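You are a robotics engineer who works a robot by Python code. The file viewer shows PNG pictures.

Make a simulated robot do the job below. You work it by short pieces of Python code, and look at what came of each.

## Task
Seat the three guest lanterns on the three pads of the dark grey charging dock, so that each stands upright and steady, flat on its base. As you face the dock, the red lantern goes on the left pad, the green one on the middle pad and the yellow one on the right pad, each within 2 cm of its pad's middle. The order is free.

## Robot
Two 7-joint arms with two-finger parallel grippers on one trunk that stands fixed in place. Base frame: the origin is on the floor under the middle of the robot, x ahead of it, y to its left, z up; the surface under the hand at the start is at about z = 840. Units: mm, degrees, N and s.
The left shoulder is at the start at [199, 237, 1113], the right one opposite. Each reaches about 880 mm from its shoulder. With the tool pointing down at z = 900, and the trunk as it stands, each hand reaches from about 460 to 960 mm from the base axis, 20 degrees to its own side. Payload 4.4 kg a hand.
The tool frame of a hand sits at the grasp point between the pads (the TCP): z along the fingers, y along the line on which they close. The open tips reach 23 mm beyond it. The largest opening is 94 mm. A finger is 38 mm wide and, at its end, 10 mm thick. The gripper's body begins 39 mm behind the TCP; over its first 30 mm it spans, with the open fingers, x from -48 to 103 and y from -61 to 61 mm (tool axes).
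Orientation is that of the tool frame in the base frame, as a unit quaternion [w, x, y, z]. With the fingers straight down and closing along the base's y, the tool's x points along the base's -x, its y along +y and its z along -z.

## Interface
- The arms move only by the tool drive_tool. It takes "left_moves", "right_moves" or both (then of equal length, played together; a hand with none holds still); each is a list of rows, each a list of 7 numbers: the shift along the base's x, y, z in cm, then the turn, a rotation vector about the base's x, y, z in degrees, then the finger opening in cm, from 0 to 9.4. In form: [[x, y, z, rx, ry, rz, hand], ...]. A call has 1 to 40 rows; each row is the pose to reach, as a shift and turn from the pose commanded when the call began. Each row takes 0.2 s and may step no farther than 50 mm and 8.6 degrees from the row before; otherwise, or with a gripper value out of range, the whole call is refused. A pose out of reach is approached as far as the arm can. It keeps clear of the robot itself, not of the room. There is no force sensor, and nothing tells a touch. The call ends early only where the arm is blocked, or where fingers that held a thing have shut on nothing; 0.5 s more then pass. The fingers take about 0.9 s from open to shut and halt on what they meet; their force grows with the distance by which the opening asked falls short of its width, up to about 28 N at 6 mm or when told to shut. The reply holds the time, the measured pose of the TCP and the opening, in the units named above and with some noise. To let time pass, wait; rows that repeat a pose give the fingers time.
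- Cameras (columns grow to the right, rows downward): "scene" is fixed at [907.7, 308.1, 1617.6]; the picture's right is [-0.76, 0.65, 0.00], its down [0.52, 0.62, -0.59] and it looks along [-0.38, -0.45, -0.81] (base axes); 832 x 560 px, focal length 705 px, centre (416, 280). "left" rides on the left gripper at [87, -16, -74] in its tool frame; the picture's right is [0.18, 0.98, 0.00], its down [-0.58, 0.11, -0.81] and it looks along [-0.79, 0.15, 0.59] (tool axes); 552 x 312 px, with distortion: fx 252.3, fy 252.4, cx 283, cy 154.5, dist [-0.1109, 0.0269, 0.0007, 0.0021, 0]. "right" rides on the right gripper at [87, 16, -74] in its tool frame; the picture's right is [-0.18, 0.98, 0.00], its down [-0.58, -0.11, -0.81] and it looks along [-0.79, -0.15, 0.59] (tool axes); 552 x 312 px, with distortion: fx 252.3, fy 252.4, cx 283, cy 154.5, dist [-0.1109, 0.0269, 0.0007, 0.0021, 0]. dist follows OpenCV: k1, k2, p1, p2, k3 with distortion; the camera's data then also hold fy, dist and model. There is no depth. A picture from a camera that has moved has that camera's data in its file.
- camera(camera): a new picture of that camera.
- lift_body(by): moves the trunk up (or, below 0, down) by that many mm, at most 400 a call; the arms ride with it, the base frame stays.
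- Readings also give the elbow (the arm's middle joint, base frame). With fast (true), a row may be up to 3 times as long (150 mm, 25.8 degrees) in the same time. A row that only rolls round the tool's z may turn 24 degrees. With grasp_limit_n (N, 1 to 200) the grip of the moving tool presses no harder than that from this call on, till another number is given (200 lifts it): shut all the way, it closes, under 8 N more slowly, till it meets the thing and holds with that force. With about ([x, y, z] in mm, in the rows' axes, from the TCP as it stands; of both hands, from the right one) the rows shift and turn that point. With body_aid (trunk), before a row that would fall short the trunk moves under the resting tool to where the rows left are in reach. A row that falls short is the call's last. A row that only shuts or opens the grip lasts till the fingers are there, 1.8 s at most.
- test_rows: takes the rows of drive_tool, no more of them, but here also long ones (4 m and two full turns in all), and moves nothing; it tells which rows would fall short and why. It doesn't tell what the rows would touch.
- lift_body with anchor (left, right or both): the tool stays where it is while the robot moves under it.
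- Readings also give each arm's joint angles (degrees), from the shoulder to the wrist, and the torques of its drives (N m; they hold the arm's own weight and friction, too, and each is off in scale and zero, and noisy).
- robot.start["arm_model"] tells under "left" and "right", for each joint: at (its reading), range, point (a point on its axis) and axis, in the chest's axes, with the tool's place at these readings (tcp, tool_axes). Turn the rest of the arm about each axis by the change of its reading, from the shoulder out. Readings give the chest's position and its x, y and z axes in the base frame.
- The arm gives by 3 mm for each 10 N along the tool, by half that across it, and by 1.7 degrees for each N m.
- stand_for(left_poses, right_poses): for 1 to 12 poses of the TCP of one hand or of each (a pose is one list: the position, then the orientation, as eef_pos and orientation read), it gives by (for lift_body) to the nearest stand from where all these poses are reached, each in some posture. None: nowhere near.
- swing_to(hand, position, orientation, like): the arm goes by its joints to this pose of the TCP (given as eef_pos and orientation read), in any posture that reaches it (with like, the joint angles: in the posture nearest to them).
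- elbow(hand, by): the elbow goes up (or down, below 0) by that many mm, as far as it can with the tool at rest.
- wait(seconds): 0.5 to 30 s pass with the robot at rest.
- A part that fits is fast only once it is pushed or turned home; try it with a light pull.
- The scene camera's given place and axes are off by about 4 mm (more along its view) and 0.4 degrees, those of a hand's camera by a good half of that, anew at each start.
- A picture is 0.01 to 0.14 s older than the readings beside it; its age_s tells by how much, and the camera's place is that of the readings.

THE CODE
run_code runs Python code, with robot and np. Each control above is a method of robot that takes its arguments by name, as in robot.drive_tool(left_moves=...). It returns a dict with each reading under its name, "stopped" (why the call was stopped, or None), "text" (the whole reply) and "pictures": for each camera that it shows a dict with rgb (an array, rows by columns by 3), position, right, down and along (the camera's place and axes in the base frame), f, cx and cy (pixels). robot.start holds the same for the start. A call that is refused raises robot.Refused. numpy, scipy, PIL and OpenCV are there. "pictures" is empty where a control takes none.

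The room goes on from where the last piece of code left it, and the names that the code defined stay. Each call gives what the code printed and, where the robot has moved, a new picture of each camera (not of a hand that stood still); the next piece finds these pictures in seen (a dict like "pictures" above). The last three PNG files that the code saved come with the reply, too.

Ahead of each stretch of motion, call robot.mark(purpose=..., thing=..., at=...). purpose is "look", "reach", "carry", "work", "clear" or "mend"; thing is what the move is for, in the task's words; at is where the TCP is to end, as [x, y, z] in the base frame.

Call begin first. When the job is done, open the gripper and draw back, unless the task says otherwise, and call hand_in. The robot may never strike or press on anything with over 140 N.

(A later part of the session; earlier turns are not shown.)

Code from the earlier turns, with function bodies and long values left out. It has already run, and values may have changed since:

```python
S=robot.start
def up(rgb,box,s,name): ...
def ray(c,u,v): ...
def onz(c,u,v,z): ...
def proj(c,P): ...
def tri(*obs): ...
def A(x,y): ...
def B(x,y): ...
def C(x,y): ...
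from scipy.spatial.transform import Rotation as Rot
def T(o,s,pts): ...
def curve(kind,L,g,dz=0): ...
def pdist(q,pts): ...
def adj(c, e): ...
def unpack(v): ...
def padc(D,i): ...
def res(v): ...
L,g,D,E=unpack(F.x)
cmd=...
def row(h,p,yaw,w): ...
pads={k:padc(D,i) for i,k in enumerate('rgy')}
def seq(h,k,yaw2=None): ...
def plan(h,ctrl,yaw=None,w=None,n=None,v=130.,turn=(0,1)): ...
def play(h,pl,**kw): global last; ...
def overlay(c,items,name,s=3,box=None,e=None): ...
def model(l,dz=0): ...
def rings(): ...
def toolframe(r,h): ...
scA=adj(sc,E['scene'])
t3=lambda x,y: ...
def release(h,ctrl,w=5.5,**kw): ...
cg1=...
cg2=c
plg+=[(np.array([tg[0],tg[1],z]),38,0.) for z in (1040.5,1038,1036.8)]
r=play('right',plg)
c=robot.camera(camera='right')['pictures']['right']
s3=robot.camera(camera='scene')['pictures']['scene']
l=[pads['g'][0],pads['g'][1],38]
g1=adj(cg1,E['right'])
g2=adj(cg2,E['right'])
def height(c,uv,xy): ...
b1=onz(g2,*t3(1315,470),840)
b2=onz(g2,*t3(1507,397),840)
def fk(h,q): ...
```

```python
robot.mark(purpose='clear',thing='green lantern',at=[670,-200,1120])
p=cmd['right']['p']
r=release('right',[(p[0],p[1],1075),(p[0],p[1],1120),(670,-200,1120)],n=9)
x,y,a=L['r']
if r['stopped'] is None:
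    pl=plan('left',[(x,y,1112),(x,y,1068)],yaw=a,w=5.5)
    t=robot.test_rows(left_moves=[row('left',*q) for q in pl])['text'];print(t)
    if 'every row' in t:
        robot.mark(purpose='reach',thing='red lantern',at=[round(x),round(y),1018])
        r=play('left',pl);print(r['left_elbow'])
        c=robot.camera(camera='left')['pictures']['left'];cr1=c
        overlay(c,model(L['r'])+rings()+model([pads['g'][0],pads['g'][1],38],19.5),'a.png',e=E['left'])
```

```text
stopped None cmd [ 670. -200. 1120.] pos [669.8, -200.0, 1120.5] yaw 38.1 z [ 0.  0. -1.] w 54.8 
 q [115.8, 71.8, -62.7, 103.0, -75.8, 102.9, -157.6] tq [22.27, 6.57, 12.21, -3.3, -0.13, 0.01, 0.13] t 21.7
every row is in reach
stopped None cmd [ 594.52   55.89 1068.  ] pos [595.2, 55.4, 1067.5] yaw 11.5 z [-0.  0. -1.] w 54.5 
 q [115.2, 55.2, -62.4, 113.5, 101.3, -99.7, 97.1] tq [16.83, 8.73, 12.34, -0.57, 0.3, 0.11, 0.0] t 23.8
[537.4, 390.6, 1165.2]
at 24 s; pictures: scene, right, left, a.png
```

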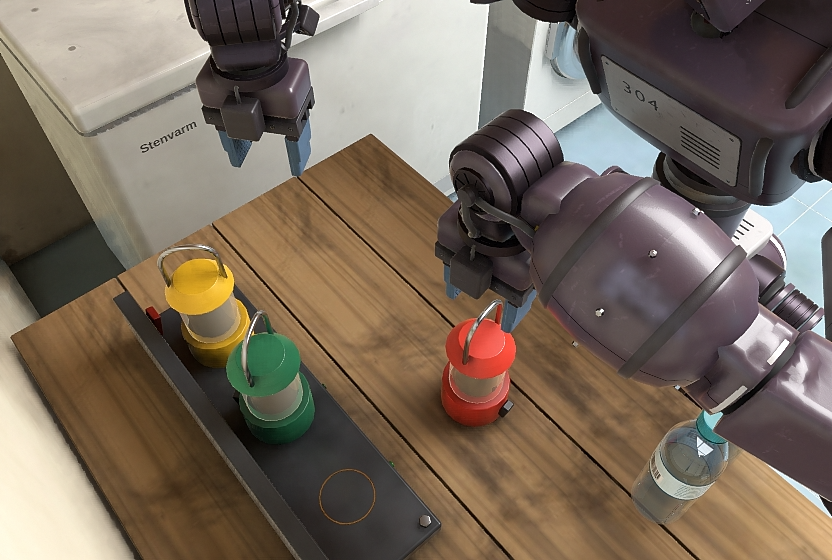

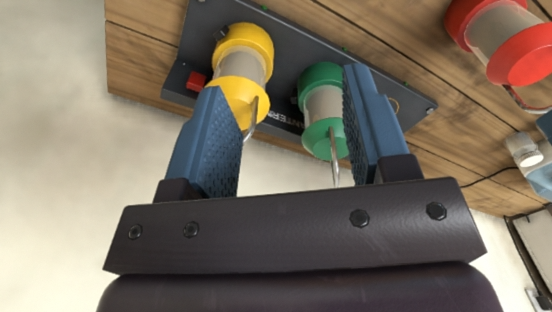

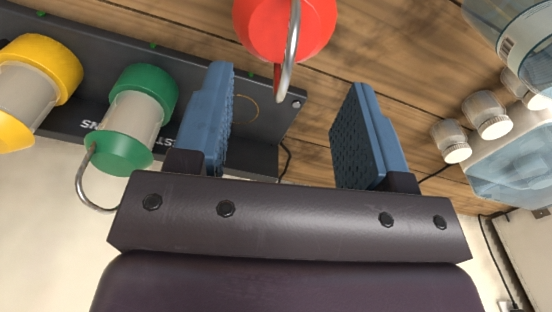

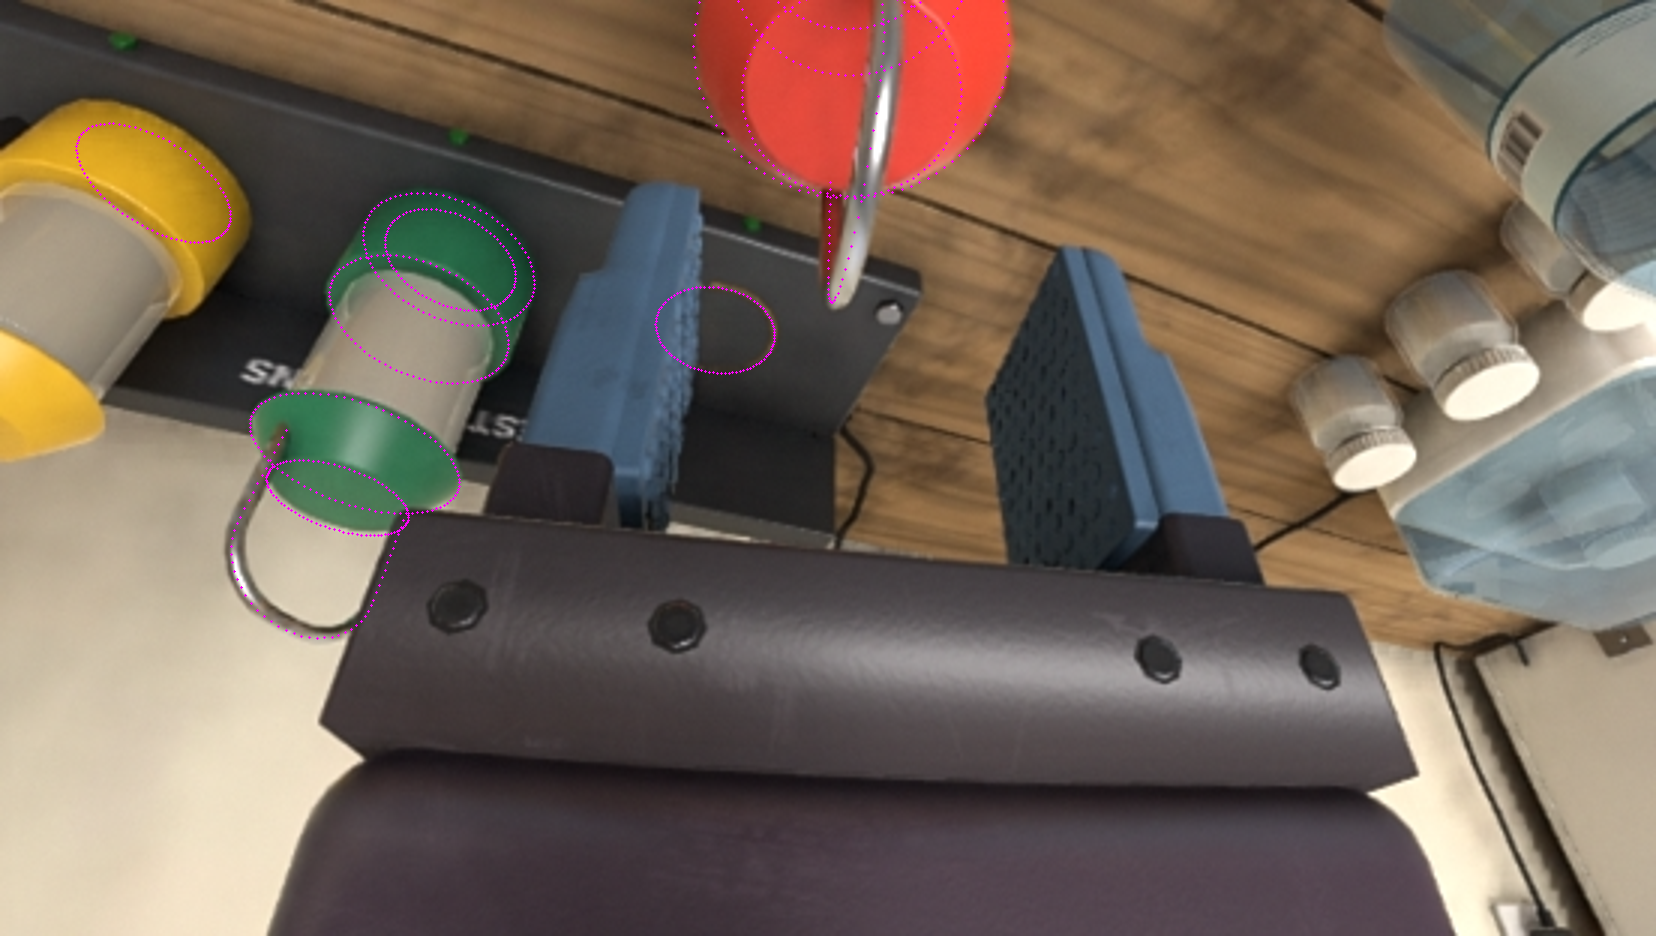

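```python
p,M=toolframe(last,'left')
for e in (np.zeros(6),E['left']):
    c2=adj(cr1,e)
    print([ (M.T@(onz(c2,u,v,p[2]-23)-p)).round(1) for u,v in T((0,0),3,[(697,189),(697,355),(1061,248),(987,400)])])
print(height(scA,(712,420),(521,290)))
```

```text
[array([ 21.5, -26. ,  22.9]), array([-12.9, -24.9,  23. ]), array([21.2, 30. , 23.1]), array([-15.4,  30.2,  23.1])]
[array([ 19.4, -26.3,  22.9]), array([-15.5, -25.2,  23. ]), array([19. , 30.4, 23.1]), array([-18.1,  30.7,  23.1])]
[ 522.36  276.04 1030.64]
at 24 s; pictures: none, as the robot has not moved
```

```python
off=M@np.array([0,-1.6,0]);gr=np.array([L['r'][0]+off[0]-0.3,L['r'][1]+off[1],1018.])
pl=plan('left',[gr],w=3.5,n=5);pl+= [(gr,pl[-1][1],0.)]
r=play('left',pl);grm=np.array(r['left_eef_pos']);print(r['left_elbow'])
c=robot.camera(camera='left')['pictures']['left'];cr2=c
overlay(c,model(L['r'])+rings(),'a.png',e=E['left'])
tr=np.array([pads['r'][0]+gr[0]-L['r'][0],pads['r'][1]+gr[1]-L['r'][1],1036.6])
plr=plan('left',[(gr[0],gr[1],1068),(tr[0],tr[1],1072),(tr[0],tr[1],1044)],v=105)
plr+=[(np.array([tr[0],tr[1],z]),cmd['left']['yaw'],0.) for z in (1040.5,1038,1036.6)]
print(robot.test_rows(left_moves=[row('left',*q) for q in plr])['text'])
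```

```text
stopped None cmd [ 594.54   54.32 1018.  ] pos [596.3, 54.6, 1018.7] yaw 11.5 z [-0.  0. -1.] w 5.6 
 q [110.7, 54.5, -64.7, 115.2, 96.1, -96.5, 97.5] tq [17.03, 9.89, 12.79, -0.4, 0.17, 0.17, -0.01] t 25.7
[541.1, 392.9, 1139.5]
every row is in reach
at 26 s; pictures: scene, left, a.png
```

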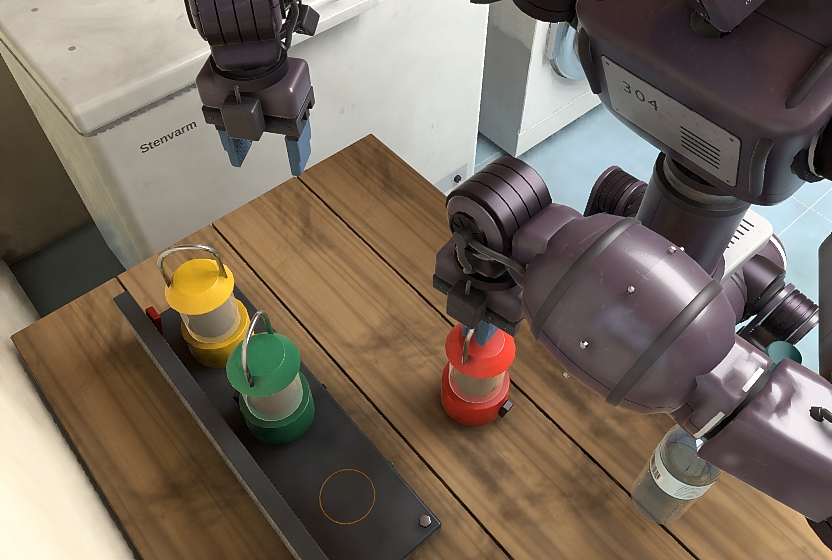

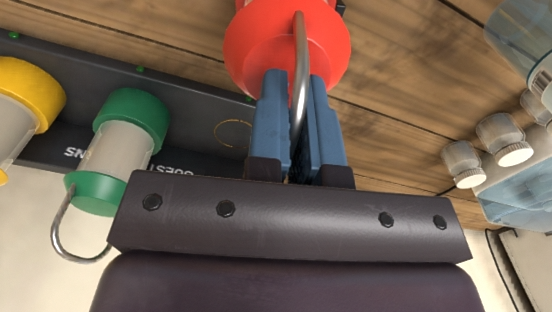

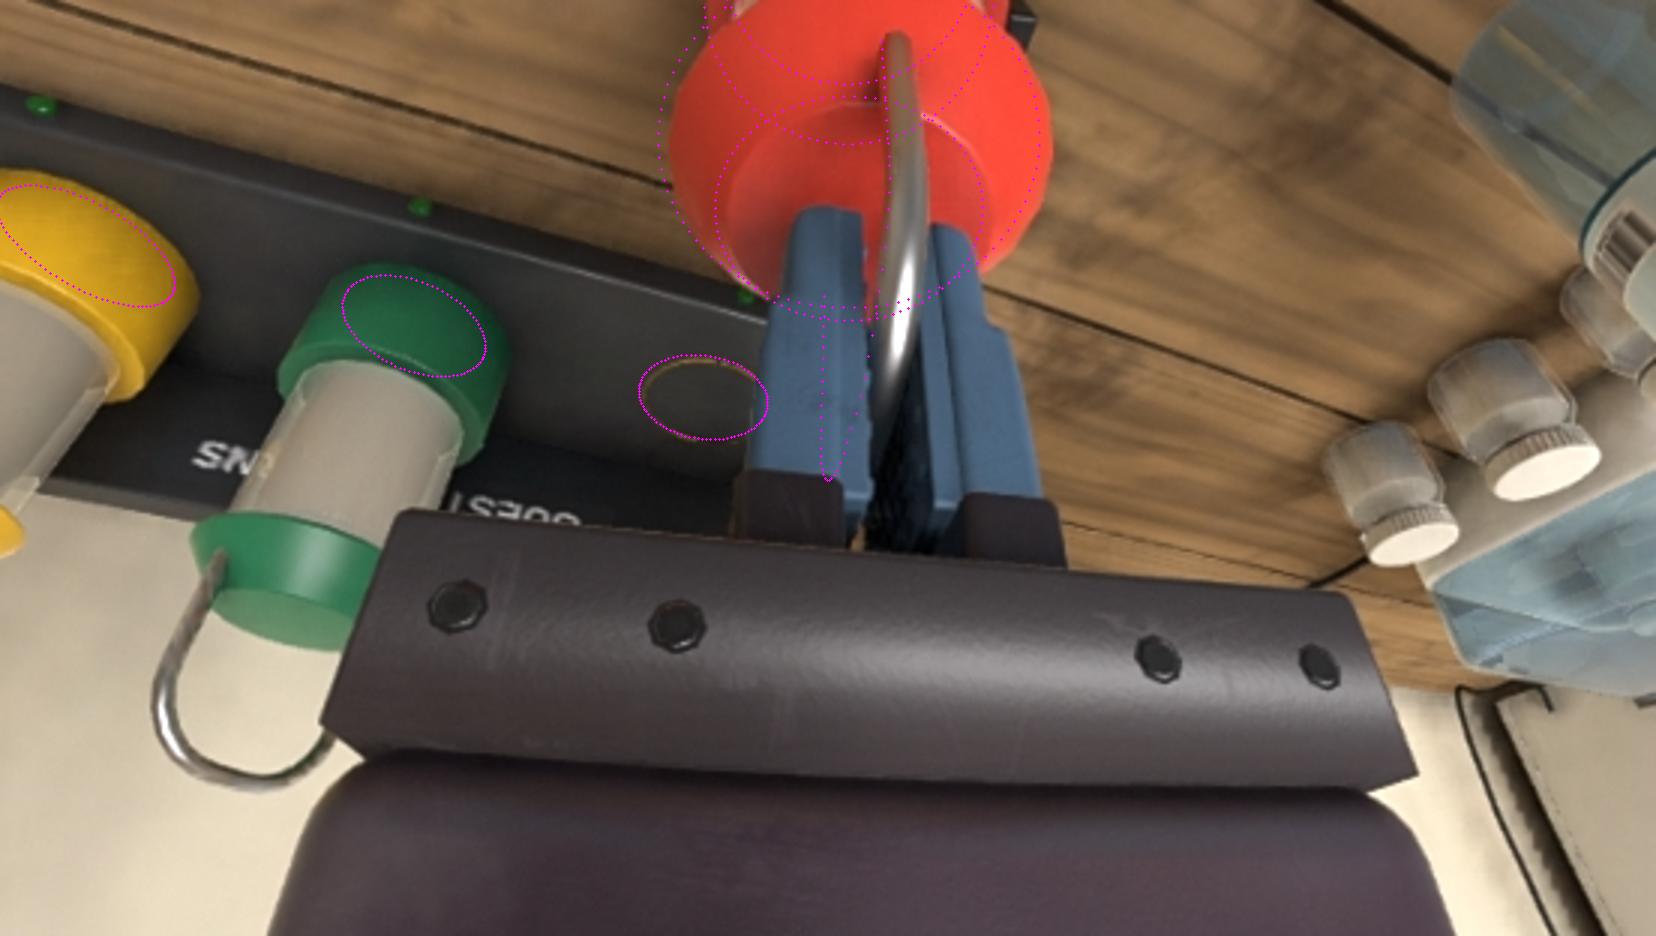

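```python
robot.mark(purpose='carry',thing='red lantern',at=[790,60,1038])
r=play('left',plr)
s3=robot.camera(camera='scene')['pictures']['scene']
ideal=model([pads['g'][0],pads['g'][1],38],19.5)+model([pads['y'][0],pads['y'][1],-29],19.5)+model([pads['r'][0],pads['r'][1],11.5],19.5)
overlay(s3,ideal,'b.png',e=E['scene'],s=4,box=(130,230,450,560))
c=robot.camera(camera='right')['pictures']['right']
overlay(c,ideal,'a.png',e=E['right'],s=5,box=(180,0,480,220))
print(r['left_elbow'])
```

```text
stopped None cmd [ 789.78   59.56 1036.6 ] pos [790.0, 59.2, 1037.1] yaw 11.5 z [ 0.  0. -1.] w 5.6 
 q [115.9, 43.2, -67.7, 71.6, 91.5, -98.2, 65.7] tq [20.36, 10.61, 11.41, -0.43, 0.04, 0.07, 0.0] t 28.9
[564.3, 318.2, 1148.6]
at 29 s; pictures: scene, left, b.png, a.png
```

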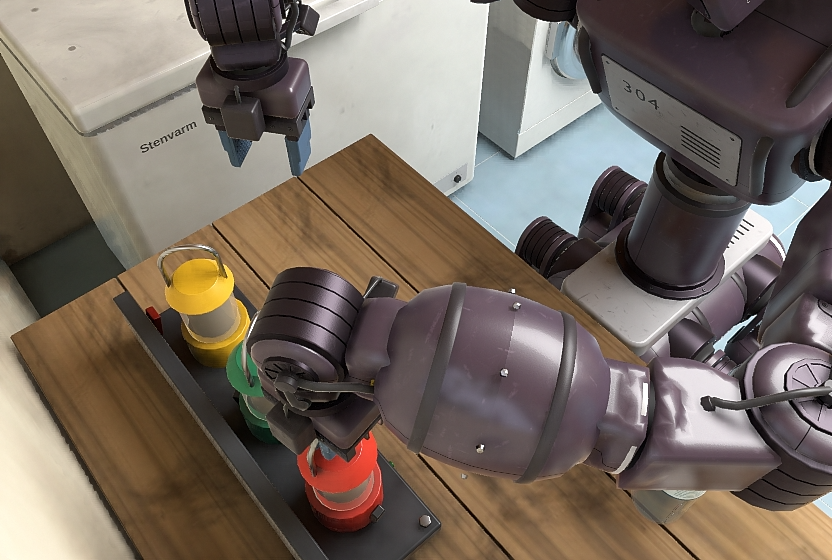

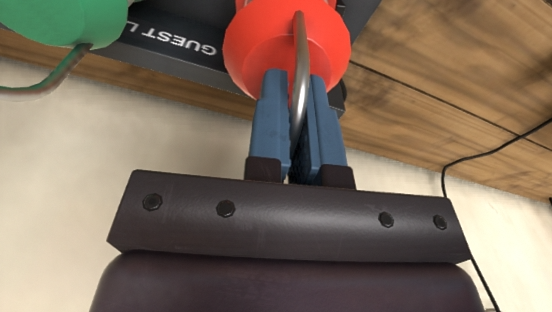

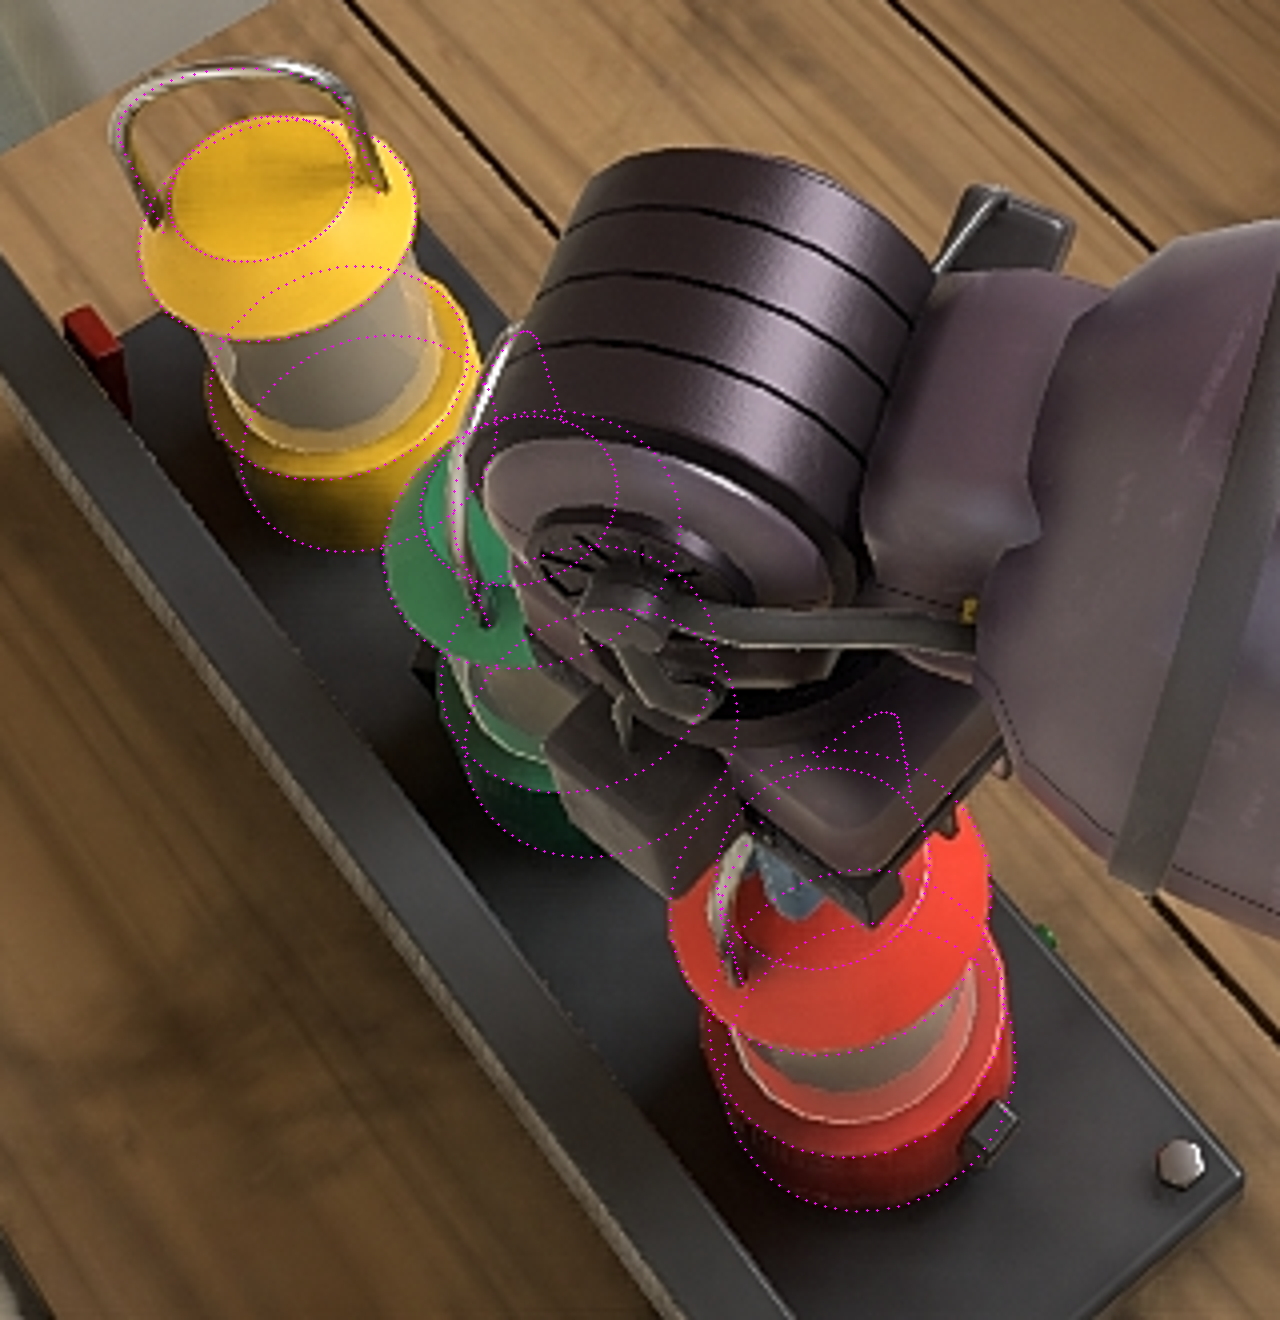

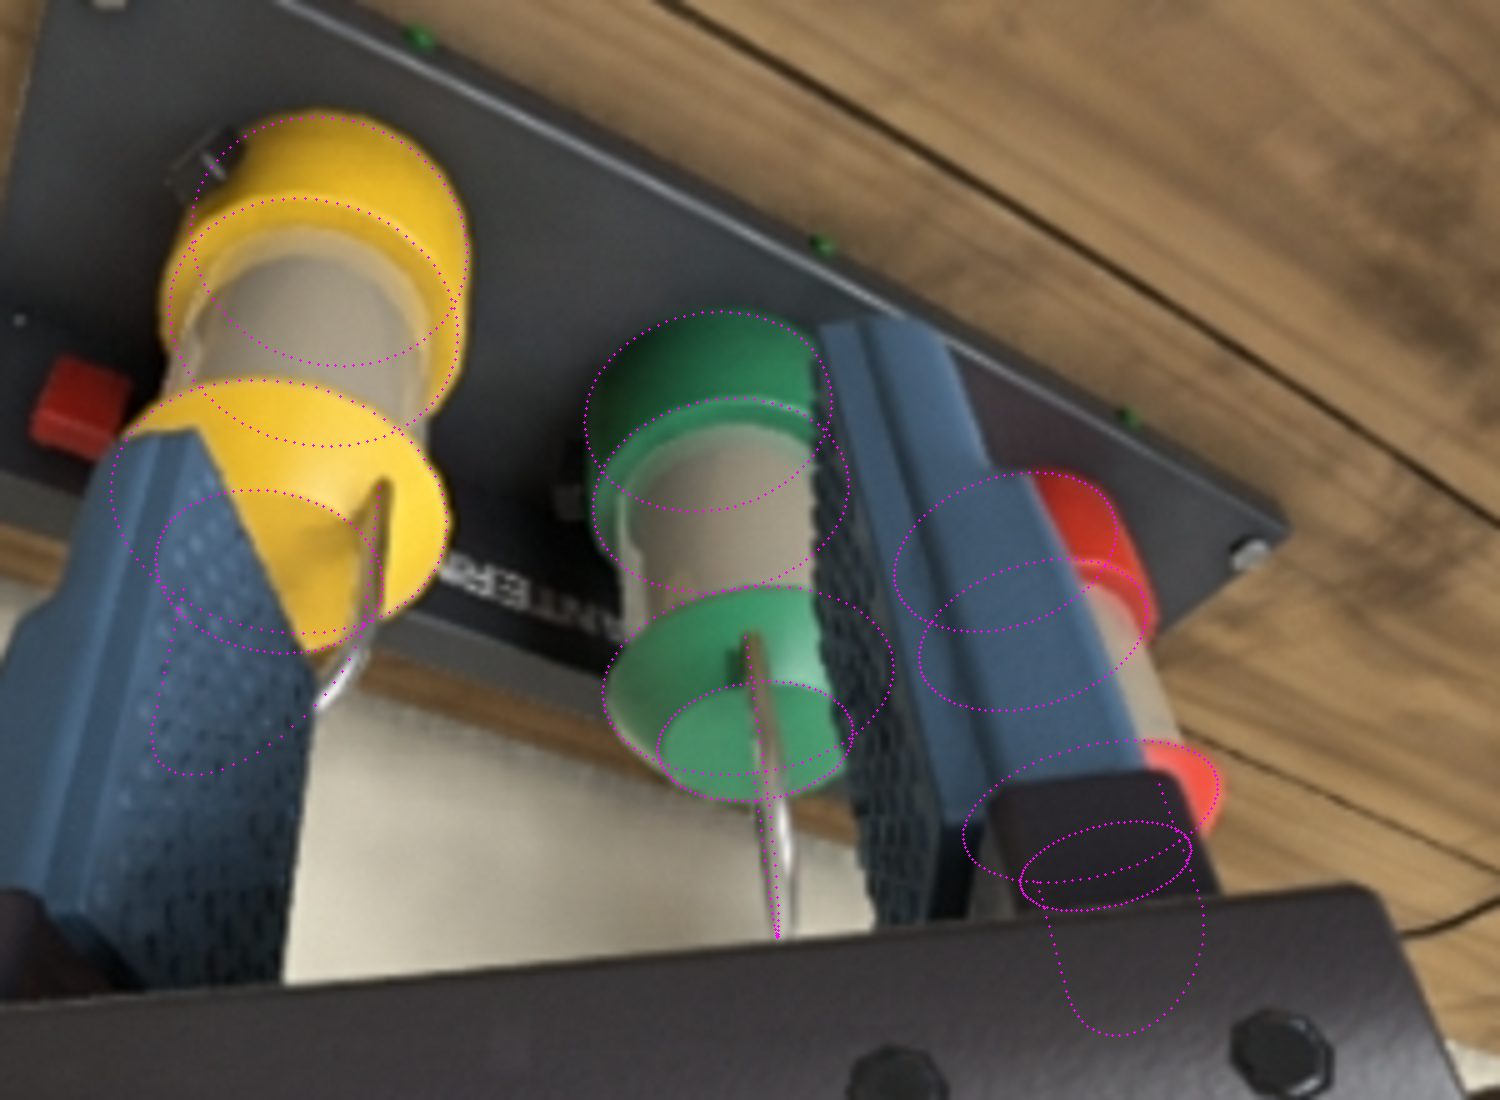

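```python
robot.mark(purpose='clear',thing='red lantern',at=[680,150,1120])
p=cmd['left']['p']
r=release('left',[(p[0],p[1],1075),(p[0],p[1],1120),(680,150,1120)],n=9)
s4=robot.camera(camera='scene')['pictures']['scene']
overlay(s4,ideal,'b.png',e=E['scene'],s=4,box=(130,230,450,560))
c=robot.camera(camera='left')['pictures']['left']
overlay(c,ideal,'a.png',e=E['left'],s=3)
```

```text
stopped None cmd [ 680.  150. 1120.] pos [681.5, 150.1, 1120.9] yaw 11.5 z [ 0.  0. -1.] w 55.3 
 q [119.3, 64.8, -65.2, 99.3, 103.9, -102.4, 75.3] tq [16.69, 8.69, 12.69, -0.85, 0.16, 0.12, 0.03] t 32.4
at 32 s; pictures: scene, left, b.png, a.png
```

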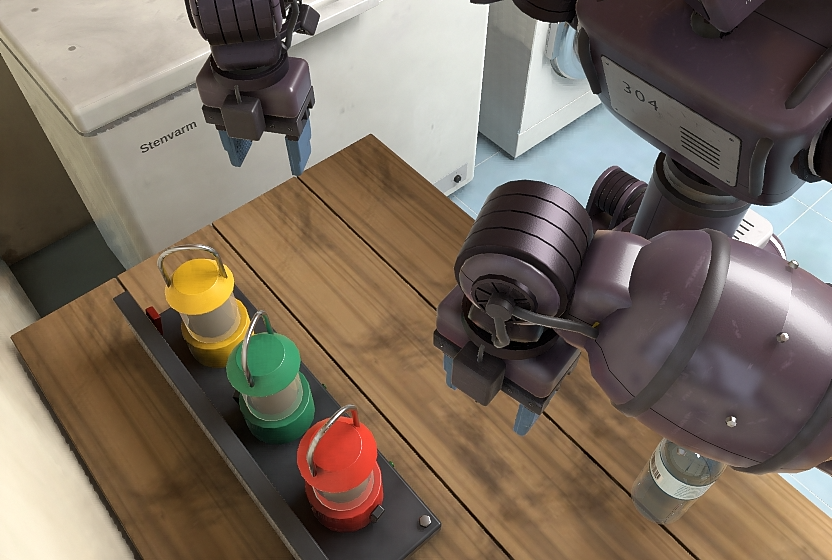

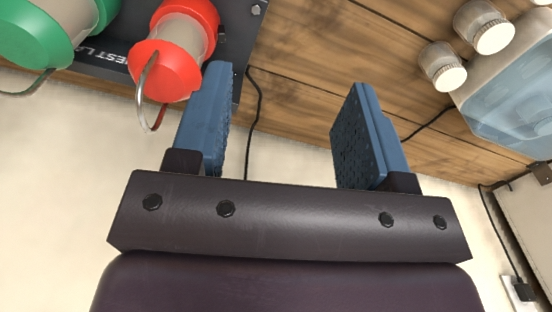

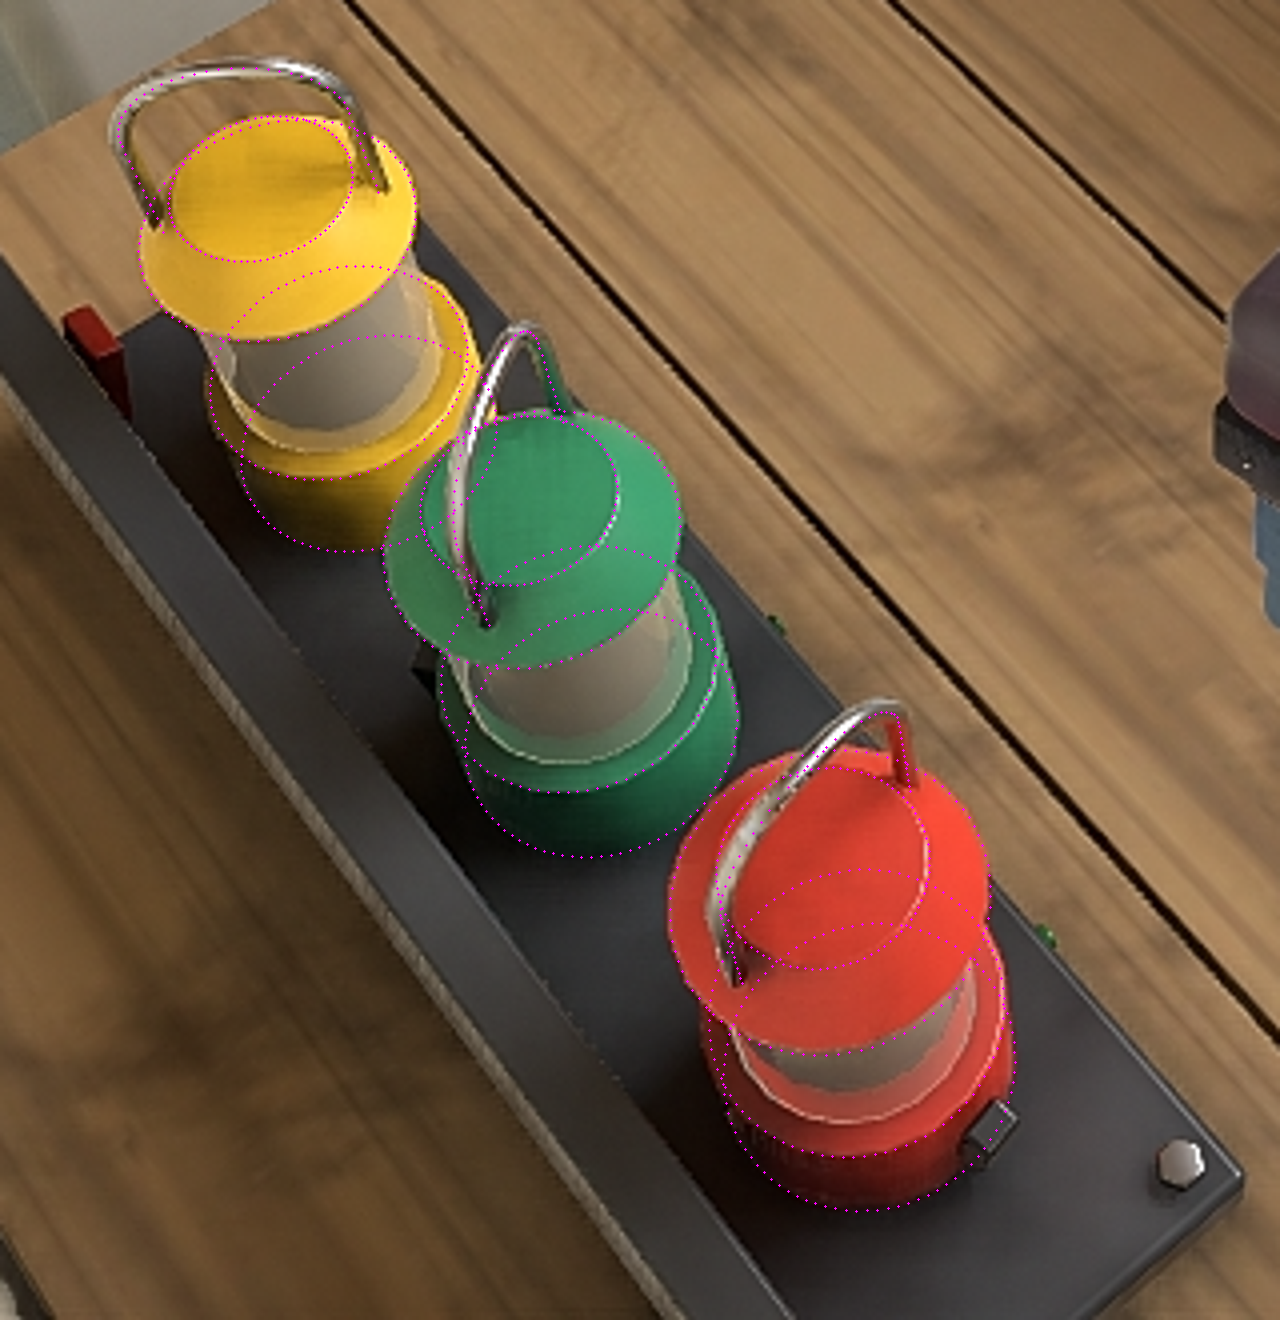

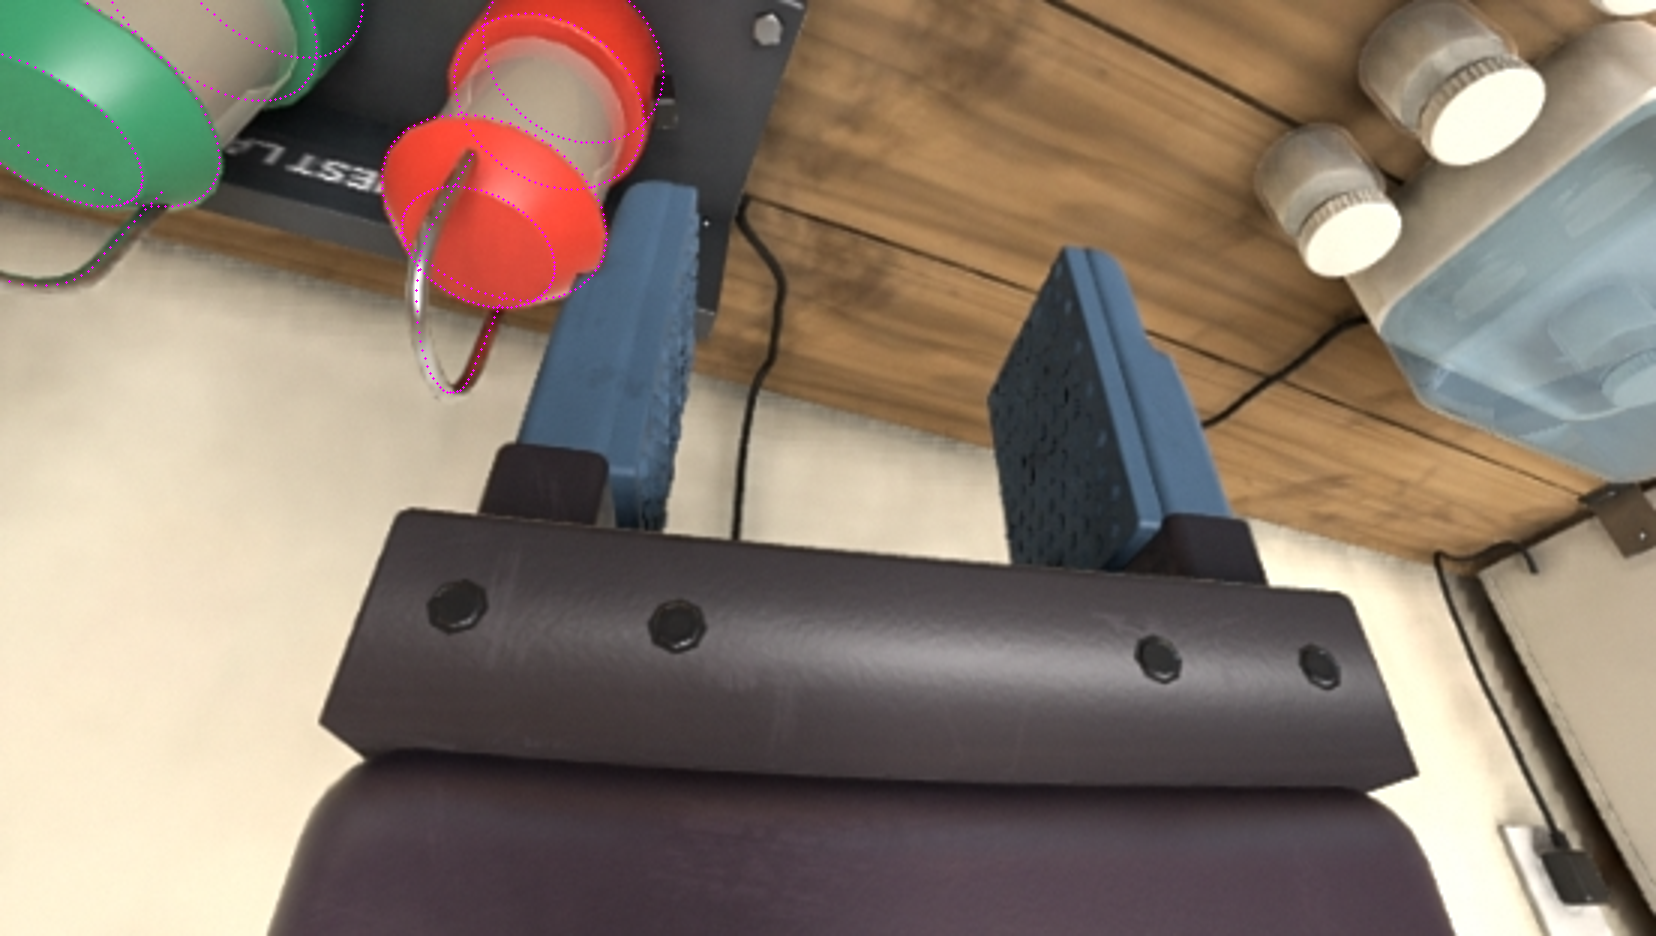

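Request:
hand_in()

```text
Handed in.
```

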